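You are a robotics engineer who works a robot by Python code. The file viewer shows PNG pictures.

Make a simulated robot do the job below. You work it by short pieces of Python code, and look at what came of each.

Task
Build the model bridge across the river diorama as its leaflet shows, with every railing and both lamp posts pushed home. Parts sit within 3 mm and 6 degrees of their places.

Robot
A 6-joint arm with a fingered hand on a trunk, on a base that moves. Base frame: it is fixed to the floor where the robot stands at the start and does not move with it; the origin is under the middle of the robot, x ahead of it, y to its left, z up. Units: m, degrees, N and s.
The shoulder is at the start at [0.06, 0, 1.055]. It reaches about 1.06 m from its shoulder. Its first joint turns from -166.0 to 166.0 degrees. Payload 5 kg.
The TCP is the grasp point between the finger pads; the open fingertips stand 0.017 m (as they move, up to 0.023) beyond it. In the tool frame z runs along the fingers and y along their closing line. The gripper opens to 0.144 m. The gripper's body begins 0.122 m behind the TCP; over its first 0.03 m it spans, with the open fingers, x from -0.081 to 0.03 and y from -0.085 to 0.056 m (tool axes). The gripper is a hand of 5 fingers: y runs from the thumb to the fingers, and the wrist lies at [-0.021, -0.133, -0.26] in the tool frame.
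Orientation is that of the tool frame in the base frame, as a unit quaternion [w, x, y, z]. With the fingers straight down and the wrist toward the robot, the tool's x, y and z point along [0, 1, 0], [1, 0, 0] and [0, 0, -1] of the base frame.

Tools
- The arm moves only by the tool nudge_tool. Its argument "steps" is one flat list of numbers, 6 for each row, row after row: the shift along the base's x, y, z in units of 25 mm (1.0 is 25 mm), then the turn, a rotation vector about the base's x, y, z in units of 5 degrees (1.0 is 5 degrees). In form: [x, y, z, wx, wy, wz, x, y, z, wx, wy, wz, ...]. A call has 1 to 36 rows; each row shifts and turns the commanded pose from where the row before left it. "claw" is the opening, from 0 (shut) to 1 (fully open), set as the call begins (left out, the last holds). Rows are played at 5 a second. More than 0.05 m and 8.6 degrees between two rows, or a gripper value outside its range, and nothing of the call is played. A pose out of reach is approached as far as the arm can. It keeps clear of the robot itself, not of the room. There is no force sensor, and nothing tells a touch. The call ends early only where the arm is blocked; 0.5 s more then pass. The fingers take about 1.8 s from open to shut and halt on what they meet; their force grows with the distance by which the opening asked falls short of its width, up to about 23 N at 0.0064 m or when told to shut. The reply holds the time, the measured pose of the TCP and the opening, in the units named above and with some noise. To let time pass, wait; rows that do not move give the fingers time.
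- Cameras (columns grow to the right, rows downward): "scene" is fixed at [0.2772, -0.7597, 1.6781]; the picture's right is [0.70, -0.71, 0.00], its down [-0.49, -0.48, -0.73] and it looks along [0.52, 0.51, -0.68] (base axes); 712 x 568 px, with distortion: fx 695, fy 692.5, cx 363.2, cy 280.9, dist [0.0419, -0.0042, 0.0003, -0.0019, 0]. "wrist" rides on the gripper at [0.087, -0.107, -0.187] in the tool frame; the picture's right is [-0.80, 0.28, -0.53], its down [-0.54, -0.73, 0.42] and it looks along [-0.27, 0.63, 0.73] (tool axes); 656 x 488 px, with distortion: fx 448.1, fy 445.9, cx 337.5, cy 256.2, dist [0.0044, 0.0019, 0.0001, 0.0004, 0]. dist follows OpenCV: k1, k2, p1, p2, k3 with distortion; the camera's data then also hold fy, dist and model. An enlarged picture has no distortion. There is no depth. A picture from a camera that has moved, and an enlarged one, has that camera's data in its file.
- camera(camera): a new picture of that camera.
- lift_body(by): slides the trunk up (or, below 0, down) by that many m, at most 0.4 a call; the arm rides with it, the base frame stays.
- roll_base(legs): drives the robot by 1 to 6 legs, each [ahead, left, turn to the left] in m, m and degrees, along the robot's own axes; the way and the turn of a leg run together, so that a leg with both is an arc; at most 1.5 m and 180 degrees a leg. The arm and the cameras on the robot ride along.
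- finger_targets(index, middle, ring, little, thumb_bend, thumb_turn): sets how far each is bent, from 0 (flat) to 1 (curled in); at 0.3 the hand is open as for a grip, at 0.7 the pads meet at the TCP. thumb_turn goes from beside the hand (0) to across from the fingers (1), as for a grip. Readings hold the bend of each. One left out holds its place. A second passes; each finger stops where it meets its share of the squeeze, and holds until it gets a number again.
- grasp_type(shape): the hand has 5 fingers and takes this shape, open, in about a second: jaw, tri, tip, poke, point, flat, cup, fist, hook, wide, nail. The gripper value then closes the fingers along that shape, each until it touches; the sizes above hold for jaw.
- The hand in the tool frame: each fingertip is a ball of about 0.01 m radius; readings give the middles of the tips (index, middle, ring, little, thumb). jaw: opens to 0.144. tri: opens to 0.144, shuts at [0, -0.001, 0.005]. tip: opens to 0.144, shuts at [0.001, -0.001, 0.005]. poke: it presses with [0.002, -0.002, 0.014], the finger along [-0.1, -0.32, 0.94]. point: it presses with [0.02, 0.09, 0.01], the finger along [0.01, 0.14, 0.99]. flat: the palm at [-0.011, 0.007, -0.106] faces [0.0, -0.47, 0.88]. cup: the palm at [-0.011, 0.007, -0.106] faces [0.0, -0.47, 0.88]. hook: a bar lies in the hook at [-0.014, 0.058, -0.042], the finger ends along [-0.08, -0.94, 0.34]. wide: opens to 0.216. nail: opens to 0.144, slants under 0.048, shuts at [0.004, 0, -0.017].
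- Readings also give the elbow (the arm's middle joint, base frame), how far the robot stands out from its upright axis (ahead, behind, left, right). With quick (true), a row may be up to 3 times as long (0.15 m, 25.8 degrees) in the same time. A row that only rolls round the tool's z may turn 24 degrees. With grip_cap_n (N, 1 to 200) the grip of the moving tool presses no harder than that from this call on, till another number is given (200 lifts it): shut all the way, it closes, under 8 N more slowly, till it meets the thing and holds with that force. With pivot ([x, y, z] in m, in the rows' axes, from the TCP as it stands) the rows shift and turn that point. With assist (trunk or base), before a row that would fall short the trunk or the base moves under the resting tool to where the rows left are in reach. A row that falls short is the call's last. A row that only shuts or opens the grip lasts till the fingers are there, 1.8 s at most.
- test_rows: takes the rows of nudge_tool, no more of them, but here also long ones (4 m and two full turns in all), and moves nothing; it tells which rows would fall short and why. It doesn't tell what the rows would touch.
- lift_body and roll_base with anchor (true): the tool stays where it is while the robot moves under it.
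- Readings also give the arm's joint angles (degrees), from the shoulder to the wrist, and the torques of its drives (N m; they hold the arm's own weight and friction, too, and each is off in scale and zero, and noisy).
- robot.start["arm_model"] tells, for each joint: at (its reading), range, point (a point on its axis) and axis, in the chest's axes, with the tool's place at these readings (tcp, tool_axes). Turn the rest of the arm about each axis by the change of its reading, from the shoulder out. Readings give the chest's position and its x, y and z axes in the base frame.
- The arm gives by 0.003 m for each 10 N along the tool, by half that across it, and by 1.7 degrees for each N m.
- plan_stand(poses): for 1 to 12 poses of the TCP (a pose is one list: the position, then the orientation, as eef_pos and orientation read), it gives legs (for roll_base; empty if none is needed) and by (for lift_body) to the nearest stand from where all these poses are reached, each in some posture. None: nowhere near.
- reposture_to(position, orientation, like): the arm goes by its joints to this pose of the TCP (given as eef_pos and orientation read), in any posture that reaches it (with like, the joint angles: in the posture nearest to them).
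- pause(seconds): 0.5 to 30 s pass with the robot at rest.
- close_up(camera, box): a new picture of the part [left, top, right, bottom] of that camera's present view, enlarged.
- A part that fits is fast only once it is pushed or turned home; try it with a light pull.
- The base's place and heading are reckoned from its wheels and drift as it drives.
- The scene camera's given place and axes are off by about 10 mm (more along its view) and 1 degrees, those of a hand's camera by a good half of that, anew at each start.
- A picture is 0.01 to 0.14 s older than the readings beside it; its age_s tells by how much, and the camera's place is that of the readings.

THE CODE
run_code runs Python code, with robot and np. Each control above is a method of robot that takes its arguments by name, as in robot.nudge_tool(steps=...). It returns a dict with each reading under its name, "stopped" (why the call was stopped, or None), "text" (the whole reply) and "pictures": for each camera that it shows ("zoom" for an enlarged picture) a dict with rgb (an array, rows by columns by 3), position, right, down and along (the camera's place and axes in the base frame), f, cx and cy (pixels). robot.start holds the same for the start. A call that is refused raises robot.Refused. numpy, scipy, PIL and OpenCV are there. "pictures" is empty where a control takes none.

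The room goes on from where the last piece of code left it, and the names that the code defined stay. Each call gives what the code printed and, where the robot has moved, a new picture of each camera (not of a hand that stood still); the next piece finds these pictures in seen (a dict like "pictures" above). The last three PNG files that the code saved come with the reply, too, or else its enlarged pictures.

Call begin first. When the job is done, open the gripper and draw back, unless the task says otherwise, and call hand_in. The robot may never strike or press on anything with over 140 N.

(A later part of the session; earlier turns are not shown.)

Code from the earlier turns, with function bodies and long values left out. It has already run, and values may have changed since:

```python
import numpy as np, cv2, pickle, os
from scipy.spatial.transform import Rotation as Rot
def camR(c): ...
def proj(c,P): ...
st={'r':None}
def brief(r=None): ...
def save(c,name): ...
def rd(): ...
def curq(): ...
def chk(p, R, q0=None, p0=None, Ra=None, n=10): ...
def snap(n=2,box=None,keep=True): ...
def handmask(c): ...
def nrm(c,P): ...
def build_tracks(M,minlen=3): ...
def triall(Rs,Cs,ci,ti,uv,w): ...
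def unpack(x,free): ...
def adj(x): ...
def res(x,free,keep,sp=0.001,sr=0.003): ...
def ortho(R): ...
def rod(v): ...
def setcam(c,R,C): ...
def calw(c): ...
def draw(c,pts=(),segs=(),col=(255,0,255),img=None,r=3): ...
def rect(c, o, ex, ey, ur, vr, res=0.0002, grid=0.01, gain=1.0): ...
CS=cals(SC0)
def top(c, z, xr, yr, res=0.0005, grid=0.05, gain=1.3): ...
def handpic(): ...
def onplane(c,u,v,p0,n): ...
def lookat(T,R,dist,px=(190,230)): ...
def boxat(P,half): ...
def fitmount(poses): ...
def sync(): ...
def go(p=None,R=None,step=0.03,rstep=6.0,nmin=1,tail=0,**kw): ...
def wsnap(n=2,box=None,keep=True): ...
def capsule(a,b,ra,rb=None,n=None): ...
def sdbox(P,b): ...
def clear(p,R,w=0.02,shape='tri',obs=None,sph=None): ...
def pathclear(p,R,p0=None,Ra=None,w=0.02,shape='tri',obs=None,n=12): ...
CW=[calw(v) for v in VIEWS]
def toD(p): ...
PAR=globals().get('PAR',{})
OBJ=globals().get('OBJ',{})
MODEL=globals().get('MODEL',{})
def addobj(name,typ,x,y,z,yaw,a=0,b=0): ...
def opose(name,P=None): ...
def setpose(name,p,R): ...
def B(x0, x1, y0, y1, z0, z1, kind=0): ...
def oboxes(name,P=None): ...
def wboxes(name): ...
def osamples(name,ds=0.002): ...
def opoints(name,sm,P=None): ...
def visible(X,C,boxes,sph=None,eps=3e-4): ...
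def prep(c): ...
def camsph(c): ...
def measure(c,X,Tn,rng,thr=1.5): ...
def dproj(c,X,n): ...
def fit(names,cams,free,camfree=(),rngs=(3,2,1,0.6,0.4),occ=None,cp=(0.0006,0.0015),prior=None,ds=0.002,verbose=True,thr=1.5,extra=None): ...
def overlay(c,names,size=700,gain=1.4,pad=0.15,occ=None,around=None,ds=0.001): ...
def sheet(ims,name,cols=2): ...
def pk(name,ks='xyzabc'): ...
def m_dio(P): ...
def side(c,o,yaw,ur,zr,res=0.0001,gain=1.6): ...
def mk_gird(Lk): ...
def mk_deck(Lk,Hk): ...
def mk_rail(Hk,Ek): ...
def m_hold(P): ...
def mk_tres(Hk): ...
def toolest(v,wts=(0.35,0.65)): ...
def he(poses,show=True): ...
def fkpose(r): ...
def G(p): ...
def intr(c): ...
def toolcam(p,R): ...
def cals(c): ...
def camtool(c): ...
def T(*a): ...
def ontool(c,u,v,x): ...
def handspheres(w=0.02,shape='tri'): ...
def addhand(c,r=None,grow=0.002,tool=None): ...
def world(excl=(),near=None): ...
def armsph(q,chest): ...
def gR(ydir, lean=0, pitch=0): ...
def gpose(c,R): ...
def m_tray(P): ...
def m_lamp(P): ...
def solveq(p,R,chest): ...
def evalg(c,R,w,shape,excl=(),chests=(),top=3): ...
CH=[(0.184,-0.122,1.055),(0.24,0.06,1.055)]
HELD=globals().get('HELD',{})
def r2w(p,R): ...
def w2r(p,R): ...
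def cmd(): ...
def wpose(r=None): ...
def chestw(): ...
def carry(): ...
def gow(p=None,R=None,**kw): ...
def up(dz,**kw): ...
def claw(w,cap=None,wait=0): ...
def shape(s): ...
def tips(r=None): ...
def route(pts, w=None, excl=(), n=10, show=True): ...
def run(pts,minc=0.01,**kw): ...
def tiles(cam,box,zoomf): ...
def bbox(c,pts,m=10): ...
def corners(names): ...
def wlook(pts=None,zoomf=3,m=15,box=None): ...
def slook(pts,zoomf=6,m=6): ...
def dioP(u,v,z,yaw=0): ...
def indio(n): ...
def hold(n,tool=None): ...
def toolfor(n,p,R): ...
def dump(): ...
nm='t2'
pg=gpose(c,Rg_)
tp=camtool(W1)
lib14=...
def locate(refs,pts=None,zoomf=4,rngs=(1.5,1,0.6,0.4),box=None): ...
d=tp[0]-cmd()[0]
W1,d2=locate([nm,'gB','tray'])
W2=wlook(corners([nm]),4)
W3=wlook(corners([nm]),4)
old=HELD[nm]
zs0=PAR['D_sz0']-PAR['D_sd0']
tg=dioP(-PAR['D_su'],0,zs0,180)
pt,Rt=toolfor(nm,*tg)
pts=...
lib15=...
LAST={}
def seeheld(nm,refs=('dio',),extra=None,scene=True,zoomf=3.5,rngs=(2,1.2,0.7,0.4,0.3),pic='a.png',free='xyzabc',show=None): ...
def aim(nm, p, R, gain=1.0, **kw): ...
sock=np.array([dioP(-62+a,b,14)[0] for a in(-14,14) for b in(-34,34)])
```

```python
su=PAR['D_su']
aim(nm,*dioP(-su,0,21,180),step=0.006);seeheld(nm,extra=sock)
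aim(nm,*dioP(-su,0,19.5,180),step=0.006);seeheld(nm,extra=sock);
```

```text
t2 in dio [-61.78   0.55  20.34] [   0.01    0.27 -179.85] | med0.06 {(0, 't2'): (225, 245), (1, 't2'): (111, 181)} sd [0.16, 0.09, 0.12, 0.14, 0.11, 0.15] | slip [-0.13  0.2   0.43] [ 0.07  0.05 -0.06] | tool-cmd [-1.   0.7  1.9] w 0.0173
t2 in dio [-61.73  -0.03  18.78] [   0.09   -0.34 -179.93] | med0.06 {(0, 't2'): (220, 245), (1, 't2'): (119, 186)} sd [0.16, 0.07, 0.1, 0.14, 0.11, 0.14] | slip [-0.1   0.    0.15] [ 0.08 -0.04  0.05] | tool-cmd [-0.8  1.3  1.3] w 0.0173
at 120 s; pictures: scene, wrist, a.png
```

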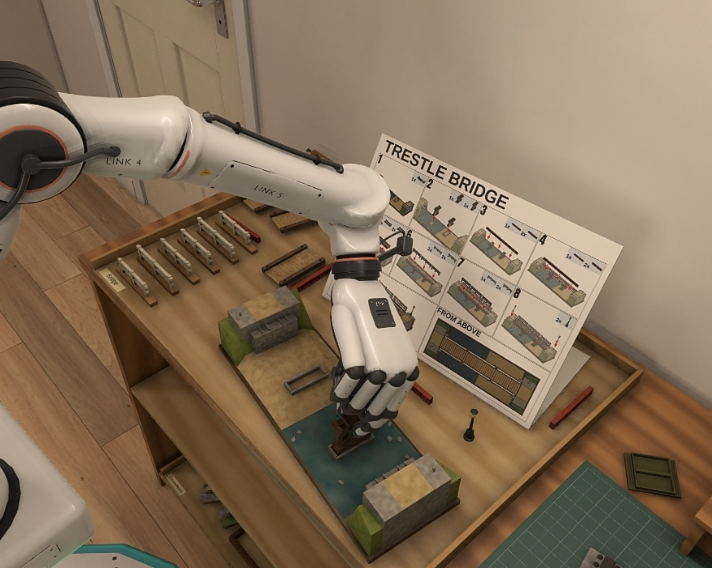

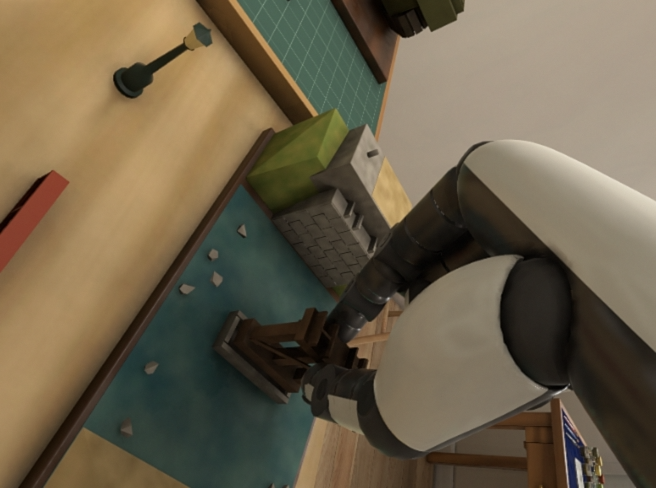

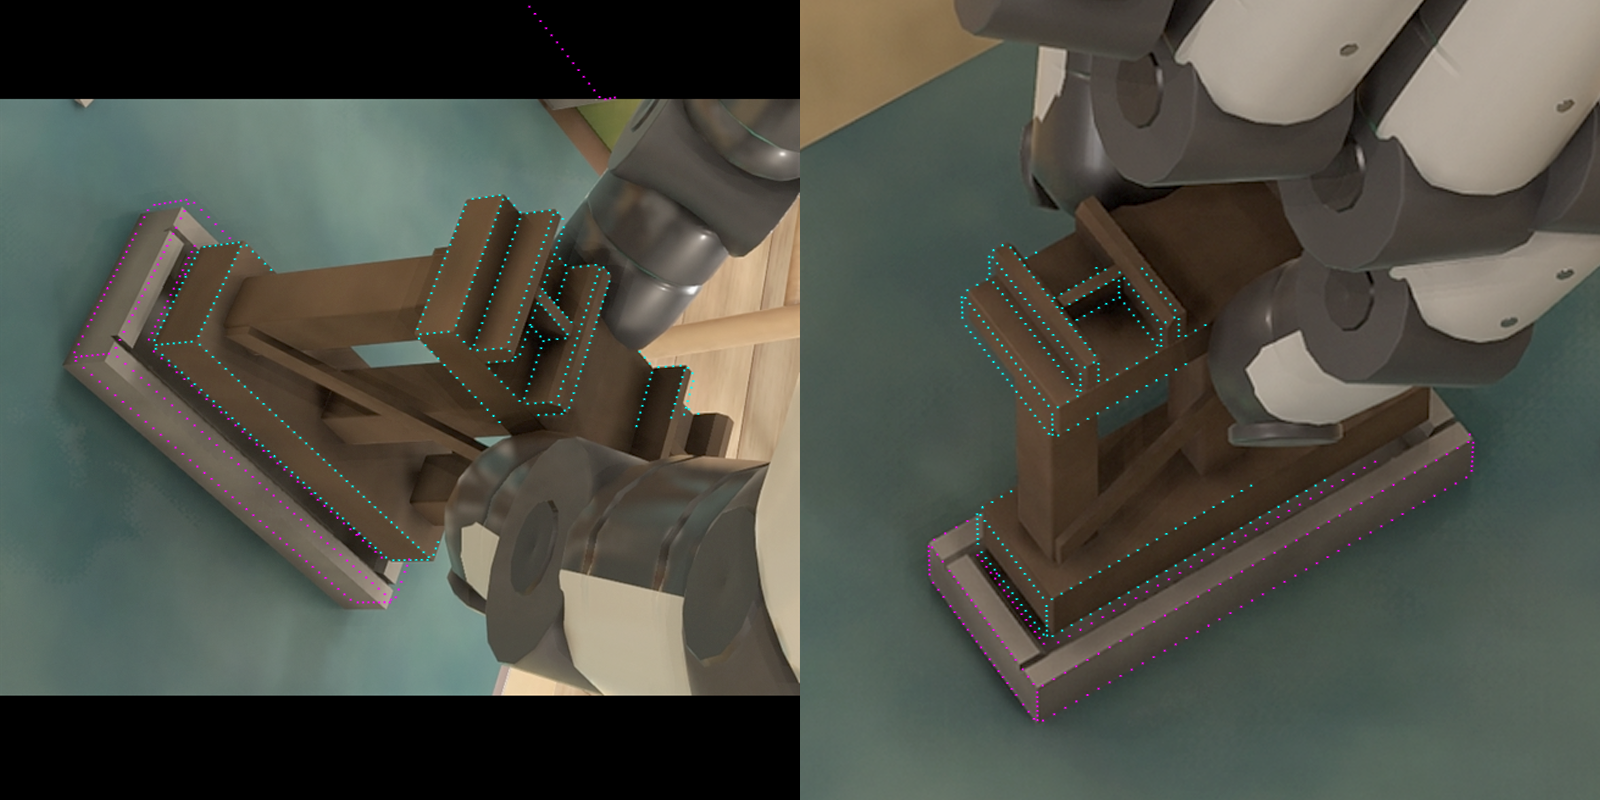

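```python
lib16=r'''
def coarse(c,names,rng=3.0,occ=None):
    boxes=[b for n in (OBJ if occ is None else occ) for b in wboxes(n)];Xs=[];Ts=[]
    h,w=c['rgb'].shape[:2]
    for nm in names:
        sm=osamples(nm,0.002);X=opoints(nm,sm);Tn=sm[2]@opose(nm)[1].T;u=proj(c,X);k=np.where((u[:,0]>5)&(u[:,1]>5)&(u[:,0]<w-5)&(u[:,1]<h-5)&((X-c['position'])@c['along']>0.03))[0]
        if len(k): k=k[visible(X[k],c['position'],boxes,camsph(c))];Xs.append(X[k]);Ts.append(Tn[k])
    if not Xs or sum(len(x) for x in Xs)<15: return np.zeros(3)
    X=np.vstack(Xs);Tn=np.vstack(Ts);g=prep(c);u=proj(c,X);t=proj(c,X+Tn*1e-4)-u;t/=np.linalg.norm(t,axis=1)[:,None]+1e-12;n=np.c_[-t[:,1],t[:,0]]
    dep=np.median((X-c['position'])@c['along']);pxmm=c['f']/dep/1000;Rp=int(np.ceil(rng*pxmm));K=int(Rp*1.5)+3;ks=np.arange(-K,K+1.);pr=0
    for a in (-3,0,3):
        Q=(u[:,None]+a*t[:,None]+ks[None,:,None]*n[:,None]).astype(np.float32);pr=pr+cv2.remap(g,Q[...,0],Q[...,1],cv2.INTER_LINEAR,borderMode=cv2.BORDER_REPLICATE)/3
    Gm=np.zeros(pr.shape[:2],np.float32);Gm[:,1:-1]=np.minimum(np.linalg.norm(pr[:,2:]-pr[:,:-2],axis=2),20)**0.6
    from scipy.ndimage import gaussian_filter1d as gf
    Gm=gf(Gm,max(1,0.15*pxmm),axis=1);sh=np.array([(a,b) for a in range(-Rp,Rp+1) for b in range(-Rp,Rp+1)])
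    J=np.rint(sh@n.T).astype(int)+K;sc=Gm[np.arange(len(X))[None,:],J].mean(1);sc=sc*(1-0.04*(np.linalg.norm(sh,axis=1)/Rp)**2);b=sh[sc.argmax()]
    return (c['right']*b[0]+c['down']*b[1])*dep/c['f']
def camfit(c,refs,rng=3.0):
    d=coarse(c,refs,rng);c.setdefault('_c0',(c['position'].copy(),camR(c)));c['position']=c['position']-d
    return fit(refs,[c],[],[0],rngs=(0.8,0.5),verbose=False)
def locate(refs,pts=None,zoomf=3,box=None,rng=3.0):
    c=wlook(corners(refs[:1]) if pts is None else pts,zoomf,box=box);camfit(c,refs,rng);i_=fit(refs,[c],[],[0],rngs=(0.6,0.4),verbose=False);tp=camtool(c)
    d=tp[0]-cmd()[0];print('loc n%d med%.2f inl%.2f seen-cmd'%(i_['n'],i_['med'],i_['inl']),(d*1000).round(2),np.degrees(cv2.Rodrigues(tp[1]@cmd()[1].T)[0].ravel()).round(2),'read-cmd',((c['tool0'][0]-cmd()[0])*1000).round(2))
    return c,d
def seeheld(nm,refs=('dio',),extra=None,scene=True,zoomf=2.6,rngs=(1.2,0.7,0.4,0.3),pic='a.png',free='xyzabc',show=None,crng=3.0,box=(60,120,400,480),cams=None):
    pts=corners([nm]);pts=pts if extra is None else np.vstack([pts,extra]);refs=list(refs)
    if cams is None:
        w=wlook(pts,zoomf,box=box);cams=[w]
        if scene: cams.append(slook(pts))
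    w=cams[0]
    if refs: camfit(w,refs)
    if nm in HELD:
        pr,Rr=HELD[nm];tp=camtool(w);setpose(nm,tp[0]+tp[1]@pr,tp[1]@Rr)
    d=coarse(w,[nm],crng);p,R=opose(nm);setpose(nm,p+d,R)
    fit([nm],[w],pk(nm,free),[],rngs=rngs[:3],verbose=False,prior={k:(1.5 if k[-1] in 'xyz' else 5) for k in pk(nm)})
    i_=fit([nm]+refs,cams,pk(nm,free),range(len(cams)) if refs else [],rngs=rngs,verbose=False)
    if nm in HELD:
        old=HELD[nm];hold(nm,camtool(w));slip=((HELD[nm][0]-old[0])*1000).round(2),np.degrees(cv2.Rodrigues(HELD[nm][1]@old[1].T)[0].ravel()).round(2)
    else: slip=''
    LAST.update(cams=cams,tool=camtool(w),part=opose(nm),info=i_)
    print(nm,'in dio',*indio(nm),'| med%.2f'%i_['med'],' '.join('%s%d:%d/%d'%(k[1],k[0],*v) for k,v in i_['cams'].items() if k[1] in(nm,refs[0] if refs else '')),'sd',np.round(list(i_['sd'].values()),2).tolist(),'| slip',*slip,'| tool-cmd',((camtool(w)[0]-cmd()[0])*1000).round(1),'w',st['r']['grip_width'])
    if pic: sheet([overlay(c,[nm]+list(show if show is not None else refs),800,pad=0.12,around=pts) for c in cams],pic)
    return cams
'''
open('lib16.py','w').write(lib16); exec(lib16)
def m_dio(P):
    g=lambda k:P['D_'+k];b=[]
    b.append(B(-g('L'),g('L'),-g('W'),g('W'),0,g('T'),1))
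    b.append(B(g('w0'),g('w1'),-g('ww'),g('ww'),g('wz'),g('wz'),3))
    for s in (-1,1):
        b.append(B(s*g('a0'),s*g('a1'),-g('aw'),g('aw'),40,g('ah')))
        b.append(B(s*g('a0'),s*g('a1'),-70,70,0,60,1));b.append(B(s*156,s*g('a1'),-70,70,0,28,1))
        b.append(B(s*g('a0'),s*g('a1'),-g('rw'),g('rw'),g('ah'),g('ah'),3))
        b.append(B(s*g('l0'),s*g('a0'),-g('lw'),g('lw'),20,g('lh')))
        b.append(B(s*(g('l0')-0.5),s*g('a0'),-g('lw')+0.5,g('lw')-0.5,0,24,1))
        for t in (-1,1):
            for v in (g('r1'),g('r2')): b.append(B(s*g('r0'),s*g('r3'),t*v-g('rt'),t*v+g('rt'),g('lh'),g('rh')))
        u=s*g('su');zt=g('sz1') if s>0 else g('sz0');z0=zt-(g('sd1') if s>0 else g('sd0'))
        for t in (-1,1):
            b.append(B(u+t*g('si'),u+t*g('so'),-g('svo'),g('svo'),z0,zt,1))
            b.append(B(u-g('si'),u+g('si'),t*g('svi'),t*g('svo'),z0,zt,1))
        b.append(B(u-g('so'),u+g('so'),-g('svo'),g('svo'),z0,zt,3))
        b.append(B(u-g('so')+0.1,u+g('so')-0.1,-g('svo')+0.1,g('svo')-0.1,0,z0,1))
    b.append(B(30,150,-55,55,0,g('sz1')-g('sd1')-0.3,1))
    return b
MODEL['dio']=m_dio
a=[indio_ for indio_ in [(opose('dio')[1].T@(T(*o)[0]-opose('dio')[0])*1000).round(1) for o in [((12,694,357),('s',841,839)),((12,63,151),('s',700,680)),((14,142,696),('s',508,781)),((12,563,825),('s',656,997))]]];print(a)
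PAR.update(D_w0=-150.5,D_w1=14.,D_ww=71.,D_wz=8.5)
cs=[CW[k] for k in (0,1,4,5,6,12,13,14,15,16)]+[CS]
sv={k:PAR[k] for k in pk('t2')};PAR['t2.z']+=2000
fit(['dio'],cs,['D_w0','D_w1','D_ww','D_wz'],rngs=(2,1,0.5));PAR.update(sv)
seeheld(nm,extra=sock);
```

```text
[array([-147.1,  -55.4,   51.2]), array([ 15.1, -70.6,   8. ]), array([14.5, 70. , 10.5]), array([-150.4,   70.8,    9.1])]
n 9272 median mm 0.065 inl 0.77 D_w0=-150.08(0.04) D_w1=14.57(0.03) D_ww=71.02(0.02) D_wz=10.18(0.07)
t2 in dio [-62.71  -0.44  20.09] [   0.06   -0.58 -179.84] | med0.05 t20:224/245 t21:134/181 dio0:378/466 dio1:243/277 sd [0.12, 0.08, 0.08, 0.11, 0.11, 0.13] | slip [ 0.26 -0.2  -0.61] [-0.17  0.01 -0.01] | tool-cmd [-1.1  0.2  2.2] w 0.0173
at 121 s; pictures: scene, wrist, a.png
```

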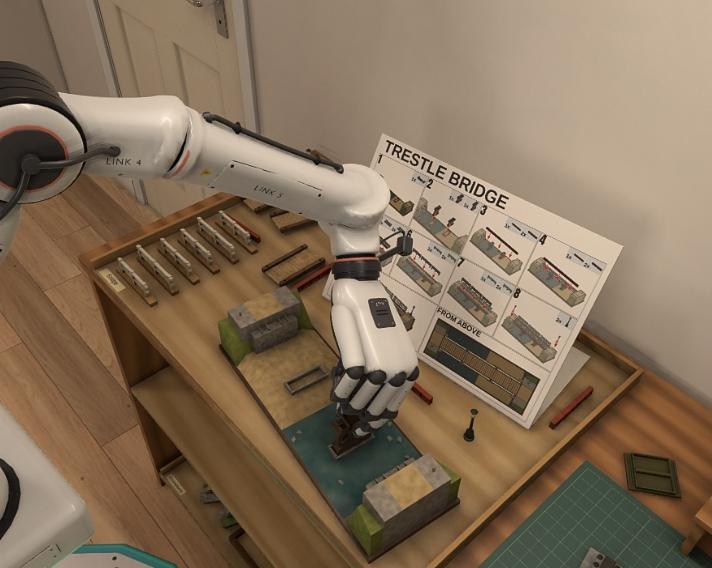

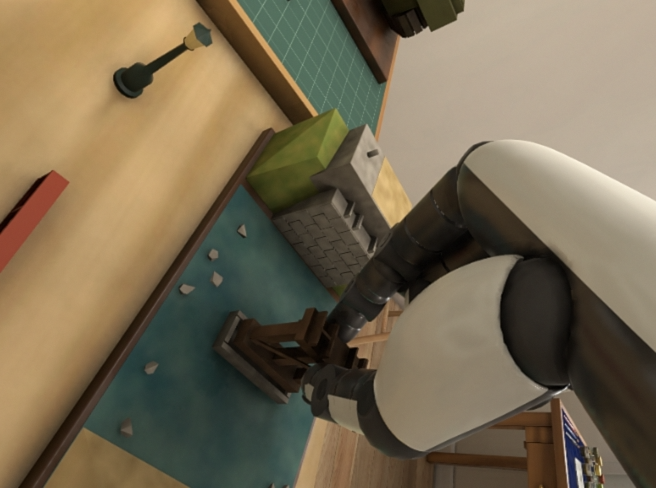

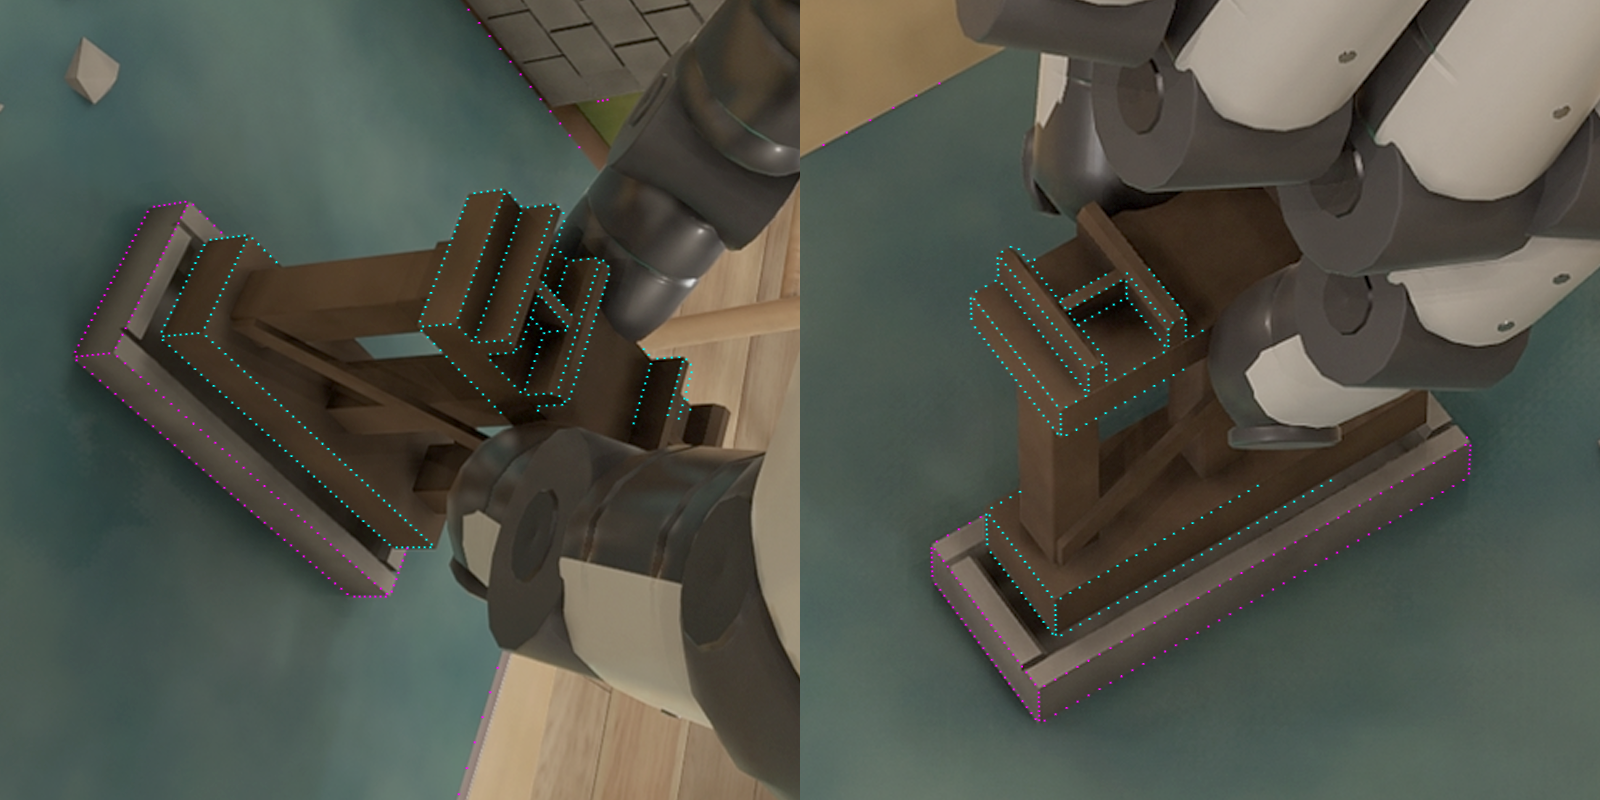

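```python
aim(nm,*dioP(-su,0,19.0,180),step=0.003);seeheld(nm,extra=sock,pic=None)
aim(nm,*dioP(-su,0,14.5,180),step=0.002);seeheld(nm,extra=sock,pic=None)
if abs(indio(nm)[0][2]-14.5)<0.6:
    aim(nm,*dioP(-su,0,10.3,180),step=0.002);seeheld(nm,extra=sock)
```

```text
t2 in dio [-61.94   0.1   19.2 ] [  -0.1     0.17 -179.91] | med0.05 t20:220/246 t21:135/175 dio0:376/458 dio1:240/276 sd [0.11, 0.08, 0.08, 0.11, 0.11, 0.13] | slip [ 0.01 -0.03  0.01] [0.06 0.02 0.04] | tool-cmd [-1.1  0.2  2.4] w 0.0173
t2 in dio [-62.16  -0.2   13.8 ] [  0.08   0.32 179.71] | med0.04 t20:166/201 t21:130/148 dio0:367/441 dio1:233/270 sd [0.14, 0.1, 0.08, 0.13, 0.13, 0.15] | slip [-0.04 -0.39  0.04] [ 0.3  -0.05 -0.32] | tool-cmd [-1.1 -0.2  1.7] w 0.0173
at 123 s; pictures: scene, wrist, 379_zoom.png, 380_zoom.png, 382_zoom.png
```

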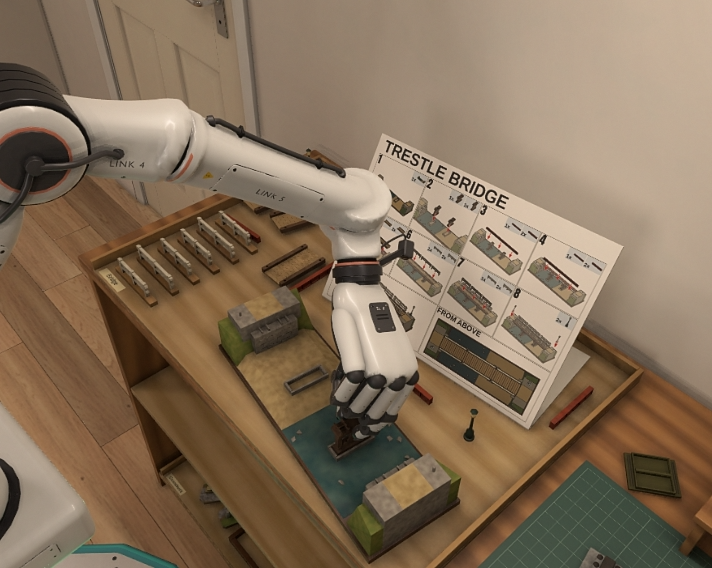

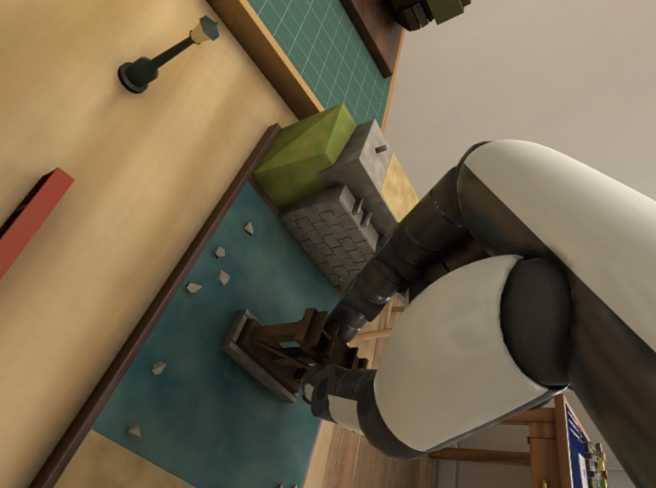

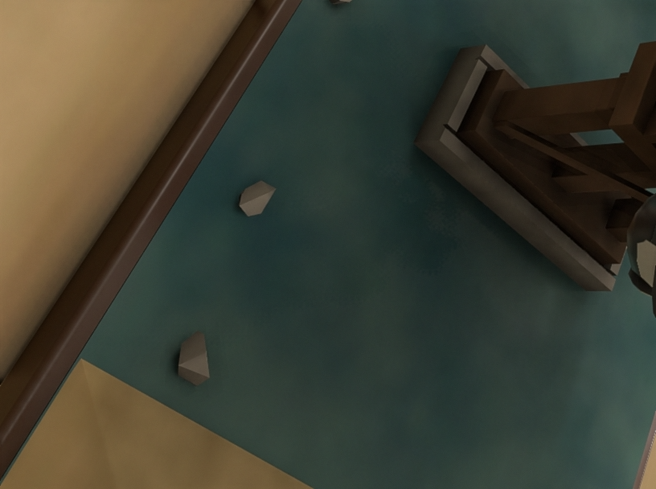

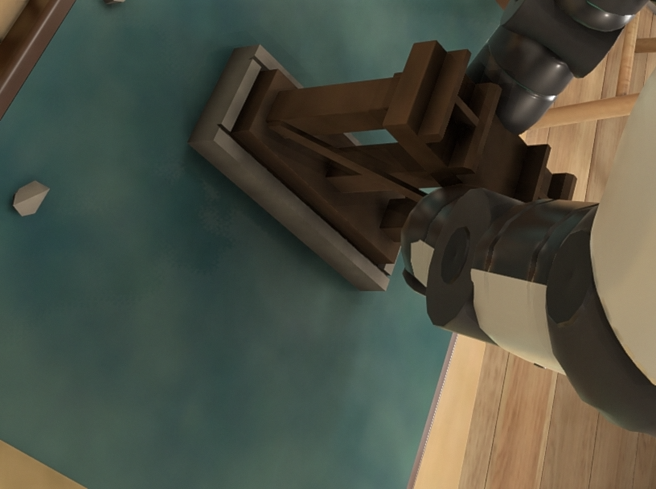

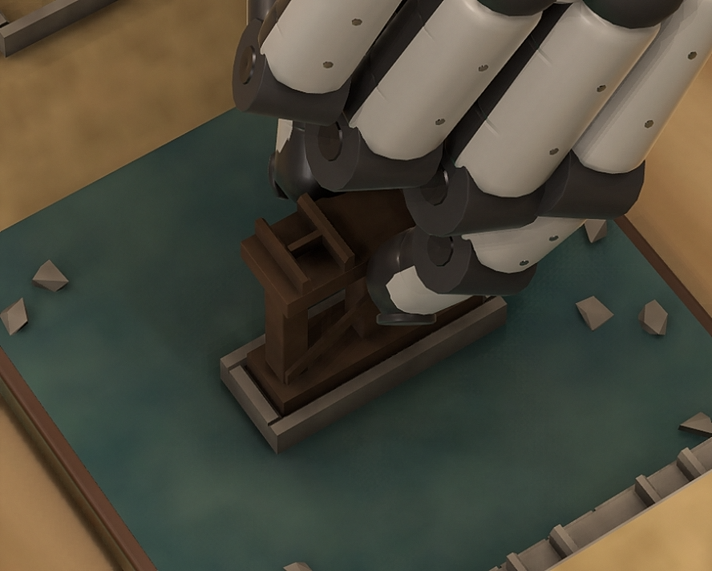

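```python
aim(nm,*dioP(-su,0,10.6,180),step=0.002);seeheld(nm,extra=sock,pic=None)
claw(0.034,wait=2);HELD.clear();up(0.03,step=0.008)
seeheld(nm,extra=sock);print(tips())
```

```text
t2 in dio [-61.96  -0.23  11.22] [ -0.35  -0.47 179.59] | med0.05 t20:176/206 t21:124/149 dio0:362/434 dio1:233/270 sd [0.14, 0.1, 0.08, 0.14, 0.13, 0.15] | slip [-0.11  0.62  0.23] [-0.4  -0.44  0.92] | tool-cmd [-0.6  0.2  2.5] w 0.0172
t2 in dio [-62.07  -0.28  10.87] [  0.04   0.05 179.46] | med0.05 t20:221/270 t21:183/215 dio0:447/569 dio1:252/289 sd [0.12, 0.08, 0.07, 0.12, 0.1, 0.12] | slip | tool-cmd [-1.3 -0.4  1.3] w 0.0349
[[0.2, 28.0, 6.3], [-12.3, -4.3, -66.8], [-0.2, -28.1, 3.3]]
at 128 s; pictures: scene, wrist, a.png
```

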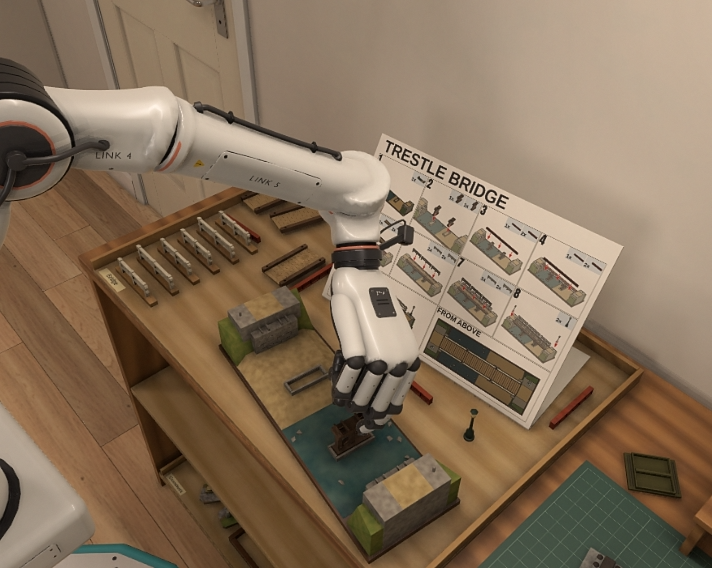

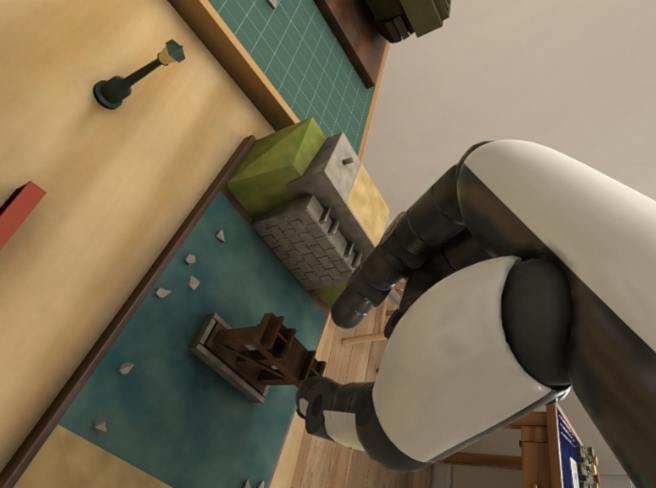

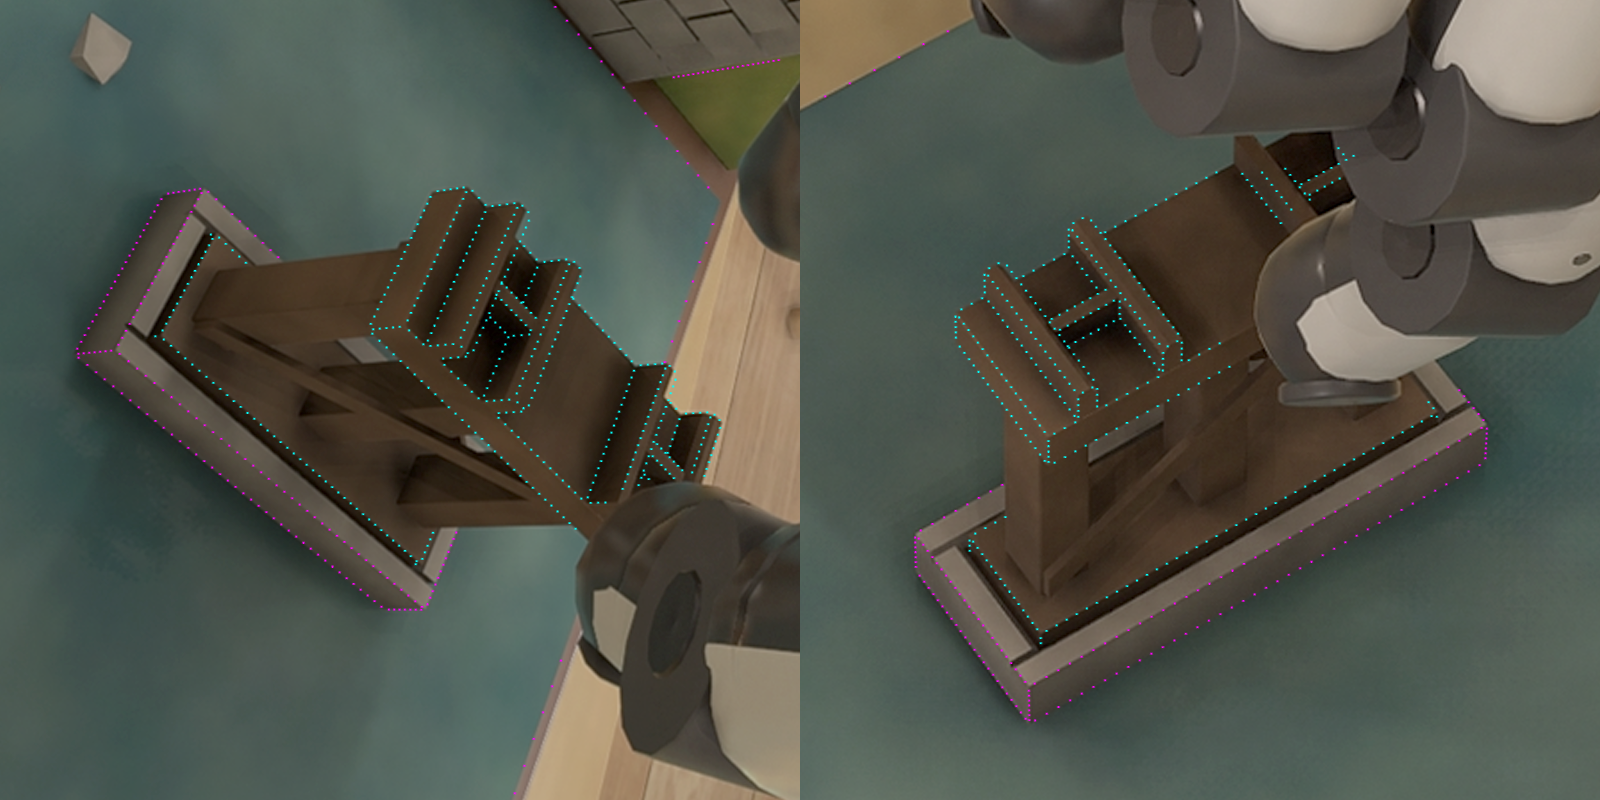

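```python
dump();up(0.10)
nm='t1';p,R=opose(nm);c=p+[0,0,(PAR['T_Hs']-2.8)/1000]
for lean in (20,24,28): print(lean,evalg(c,gR(PAR[nm+'.c']-180,lean),0.03,'tip',[nm],CH[:1],4))
Rg_=gR(PAR[nm+'.c']-180,26);pg=gpose(c,Rg_);claw(0.031)
pts=[(np.array([0.78,-0.12,1.03]),gR(-80,0)),(np.array([0.95,0.03,0.98]),Rg_),(pg+[-0.02,0,0.06],Rg_),(pg+[0,0,0.025],Rg_)]
run(pts,0.005);brief()
W1,d=locate([nm,'gB','tray','gA','dB'],box=(60,120,400,480))
save(overlay(W1,[nm,'gB'],900,pad=0.3),'a.png')
```

```text
20 gB:12.5 tray:18.0 gA:22.7 dB:30.6 | [-19, 79, 17, -67, 89, 86] e0 arm149
24 gB:12.5 tray:17.9 gA:22.7 dB:30.2 | [-20, 69, 36, -66, 76, 100] e0 arm161
28 gB:12.5 tray:17.9 gA:22.8 dB:29.9 | [-20, 64, 46, -68, 69, 111] e0 arm160
[ 0.78 -0.12  1.03] [-15, 11, 99, -65, 92, 79] e0.0 js3 t2:113.0 dio:117.9 leaf:142.5
[0.95 0.03 0.98] [-25, 30, 84, -69, 71, 115] e0.0 js4 leaf:79.9 dio:119.0 r6:139.1
[1.081 0.027 0.909] [-21, 57, 49, -67, 74, 105] e0.0 js5 t1:43.3 gB:70.7 dB:71.1
[1.101 0.027 0.874] [-20, 64, 41, -67, 74, 103] e0.0 js1 t1:15.5 tray:35.1 gB:36.4
t 137.3 pos [1.1006, 0.0262, 0.8759] q [-0.024, 0.97, 0.104, 0.217] w 0.0332 J [-19.9, 64.2, 0.0, 41.2, -66.6, 75.0, 102.4] stop None
loc n377 med0.07 inl0.89 seen-cmd [-0.93 -0.46  0.84] [-0.03  0.69 -0.07] read-cmd [-0.53 -0.42  1.  ]
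at 138 s; pictures: scene, wrist, a.png
```

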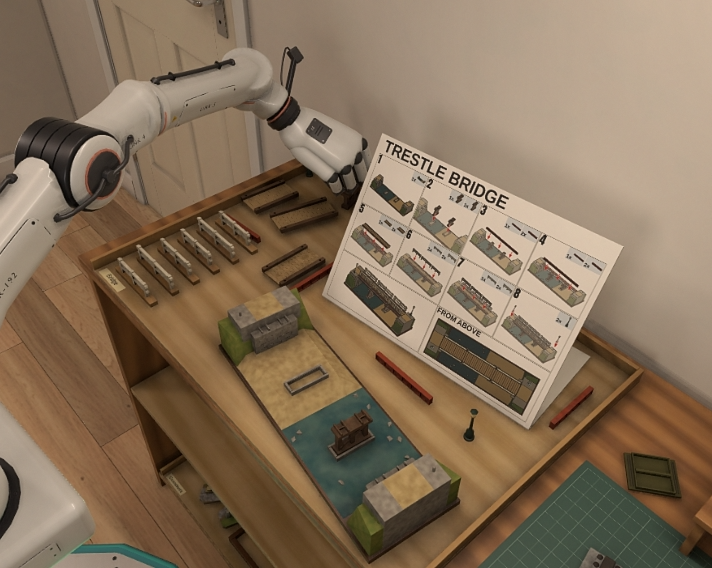

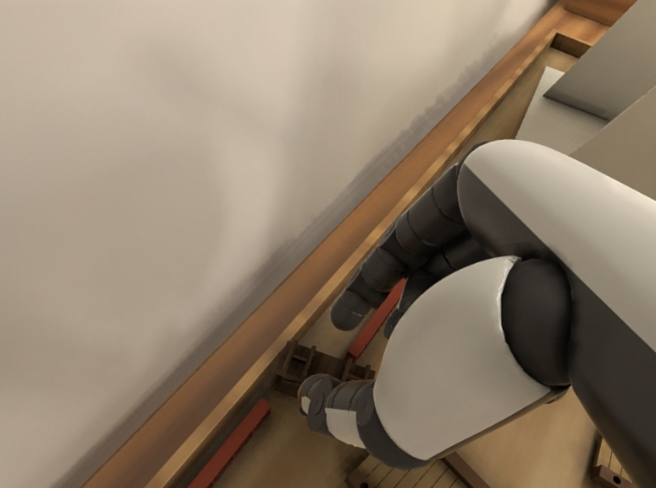

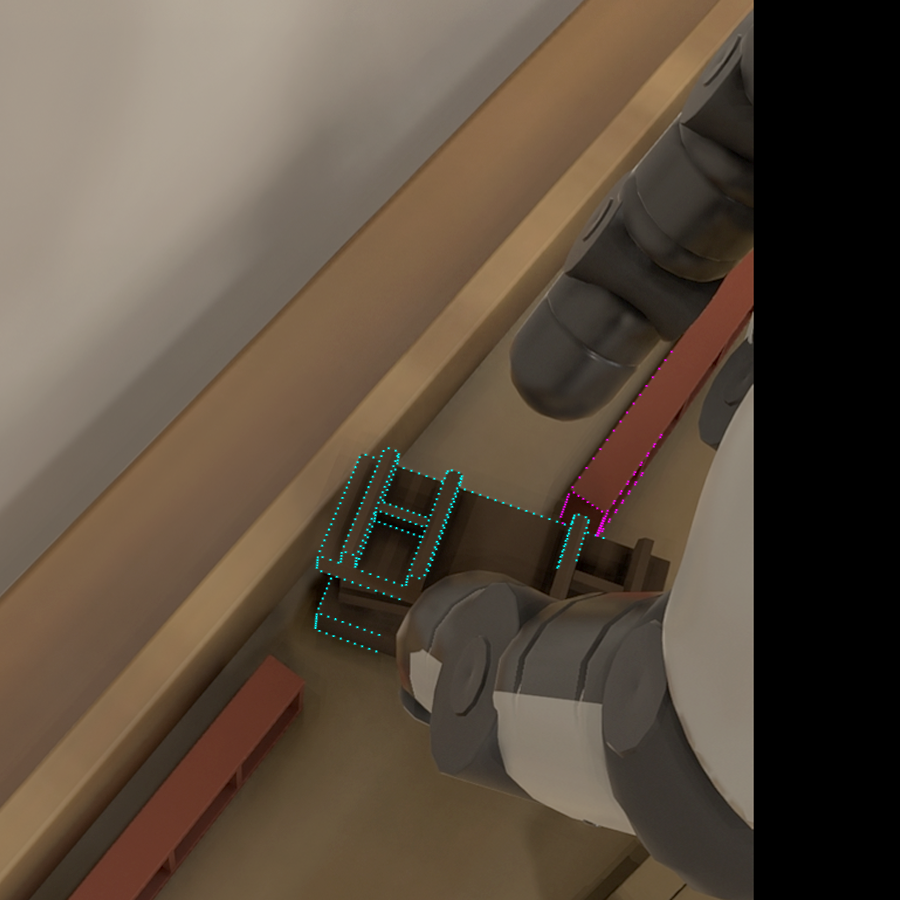

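```python
TIP=np.array([0.0005,-0.0015,0.005]);pg=gpose(c,Rg_)
gow(pg-d,step=0.008)
W1,d=locate([nm,'gB','tray','gA'],box=(150,220,400,480));print((camtool(W1)[0]-pg)*1000)
claw(0,cap=8,wait=3);rd();print(st['r']['grip_width'],tips())
hold(nm,camtool(W1))
gow(cmd()[0]+[-0.003,0.0,0.03],step=0.008)
gow(cmd()[0]+[-0.05,0.0,0.05],step=0.02)
seeheld(nm,refs=[],scene=True,zoomf=4,box=None);
```

```text
loc n413 med0.08 inl0.85 seen-cmd [-1.37 -0.7   1.28] [ 0.1   0.58 -0.02] read-cmd [-1.35 -1.13  1.65]
[-0.4373 -0.2422  0.4375]
0.019 [[1.5, 16.7, 5.9], [-11.7, -4.1, -83.3], [0.0, -20.0, 4.3]]
t1 in dio [ 416.69 -274.12   80.75] [ 0.16 -1.54 25.74] | med0.05 t10:180/198 t11:46/54 sd [0.1, 0.09, 0.12, 0.17, 0.19, 0.18] | slip [ 0.34  0.08 -0.69] [ 1.95 -0.12 -0.26] | tool-cmd [-1.5 -0.7  1.3] w 0.019
at 145 s; pictures: scene, wrist, a.png
```

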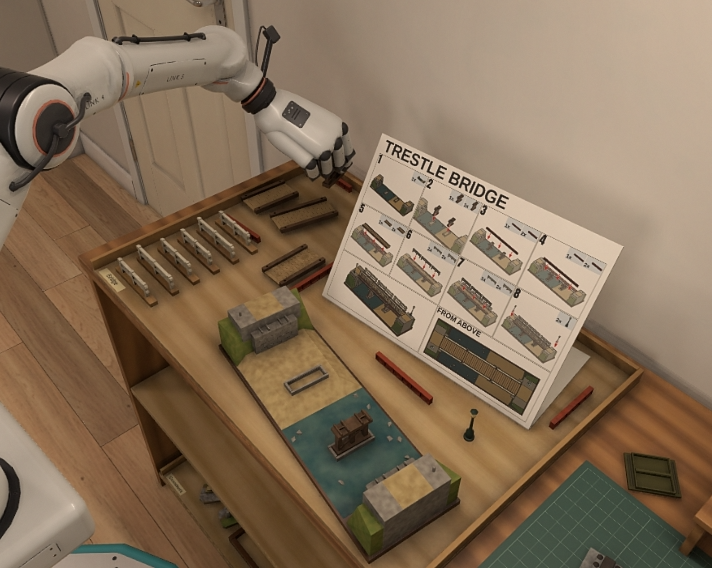

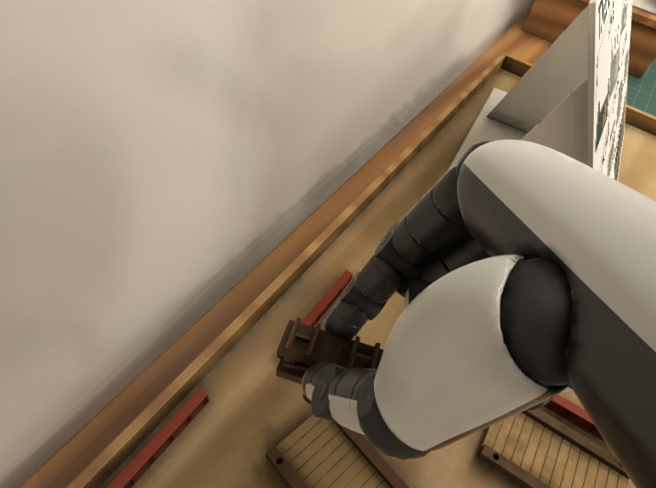

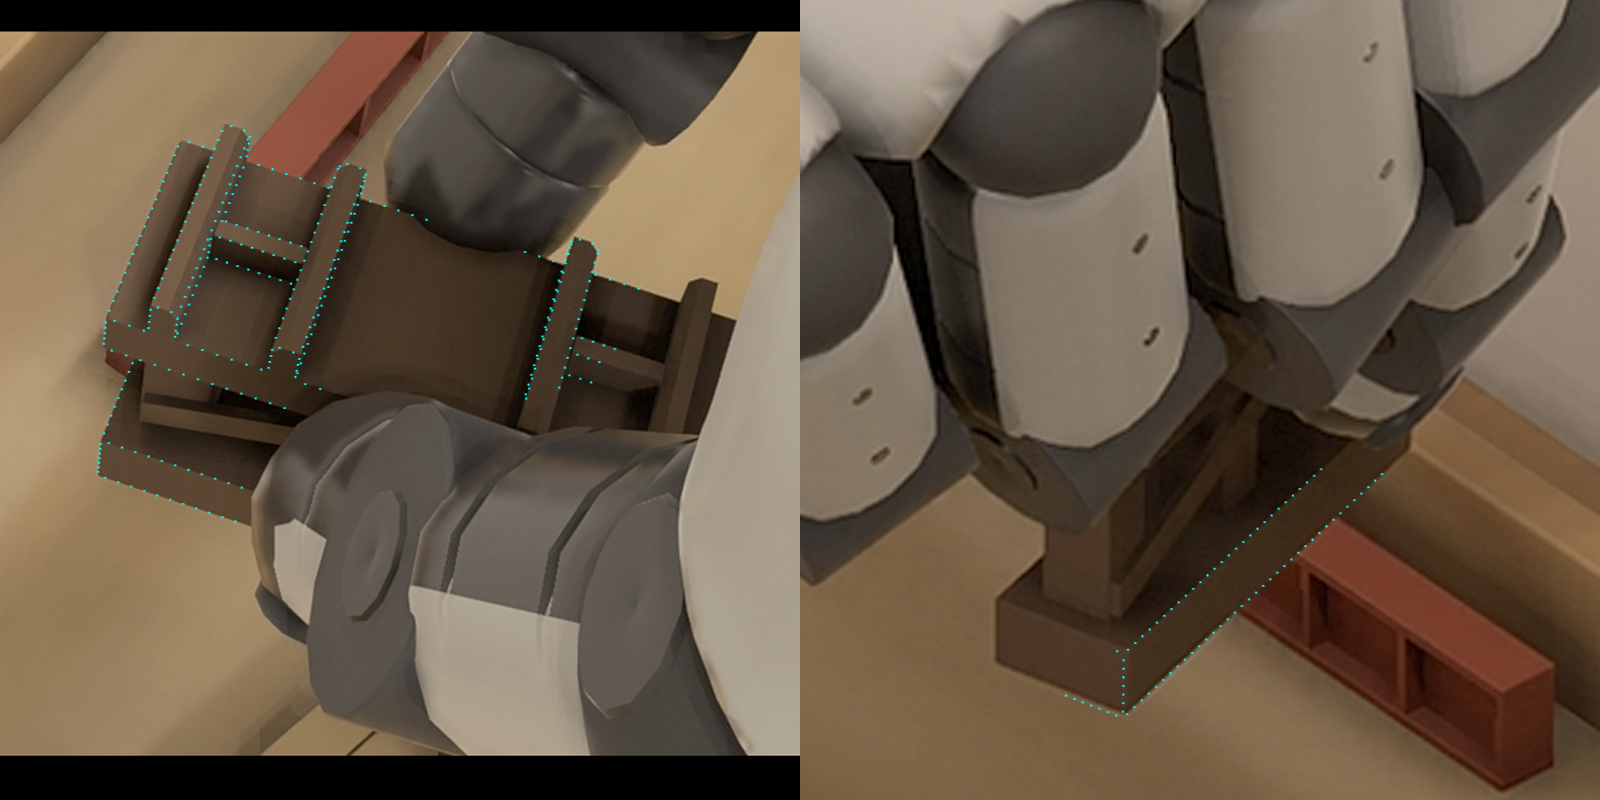

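```python
carry();pt,Rt=toolfor(nm,*dioP(su,0,24.4,0));print(np.degrees(np.arctan2(Rt[1,1],Rt[0,1])))
pts=[(np.array([0.93,0.0,0.99]),cmd()[1]),(np.array([0.76,-0.2,1.0]),Rt),(pt+[0,0,0.10],Rt),(pt+[0,0,0.016],Rt)]
run(pts,0.005,step=0.025)
sock=np.array([dioP(62+a,b,28)[0] for a in(-14,14) for b in(-34,34)])
seeheld(nm,refs=['dio','t2'],extra=sock);
```

```text
-103.49415653910322
[0.93 0.   0.99] [-23, 25, 91, -69, 69, 116] e0.0 js4 leaf:68.1 part-dB:70.0 part-gB:80.7
[ 0.76 -0.2   1.  ] [-12, 3, 119, -73, 77, 127] e0.0 js3 part-leaf:60.2 part-dio:69.0 leaf:73.5
[ 0.703 -0.259  0.973] [-4, -5, 132, -74, 67, 131] e0.0 js1 part-dio:76.4 dio:93.7 part-t2:120.8
[ 0.703 -0.259  0.889] [-4, 5, 135, -80, 59, 148] e0.0 js2 part-dio:8.6 dio:33.1 part-tray:40.4
t1 in dio [60.94 -0.11 42.17] [ 0.36 -0.58 -1.66] | med0.05 t10:197/202 t11:92/117 dio0:264/298 dio1:119/125 sd [0.12, 0.09, 0.13, 0.15, 0.19, 0.16] | slip [ 0.6   0.06 -0.12] [-0.19  0.03  1.49] | tool-cmd [-0.3 -1.1  1.4] w 0.0187
at 153 s; pictures: scene, wrist, a.png
```

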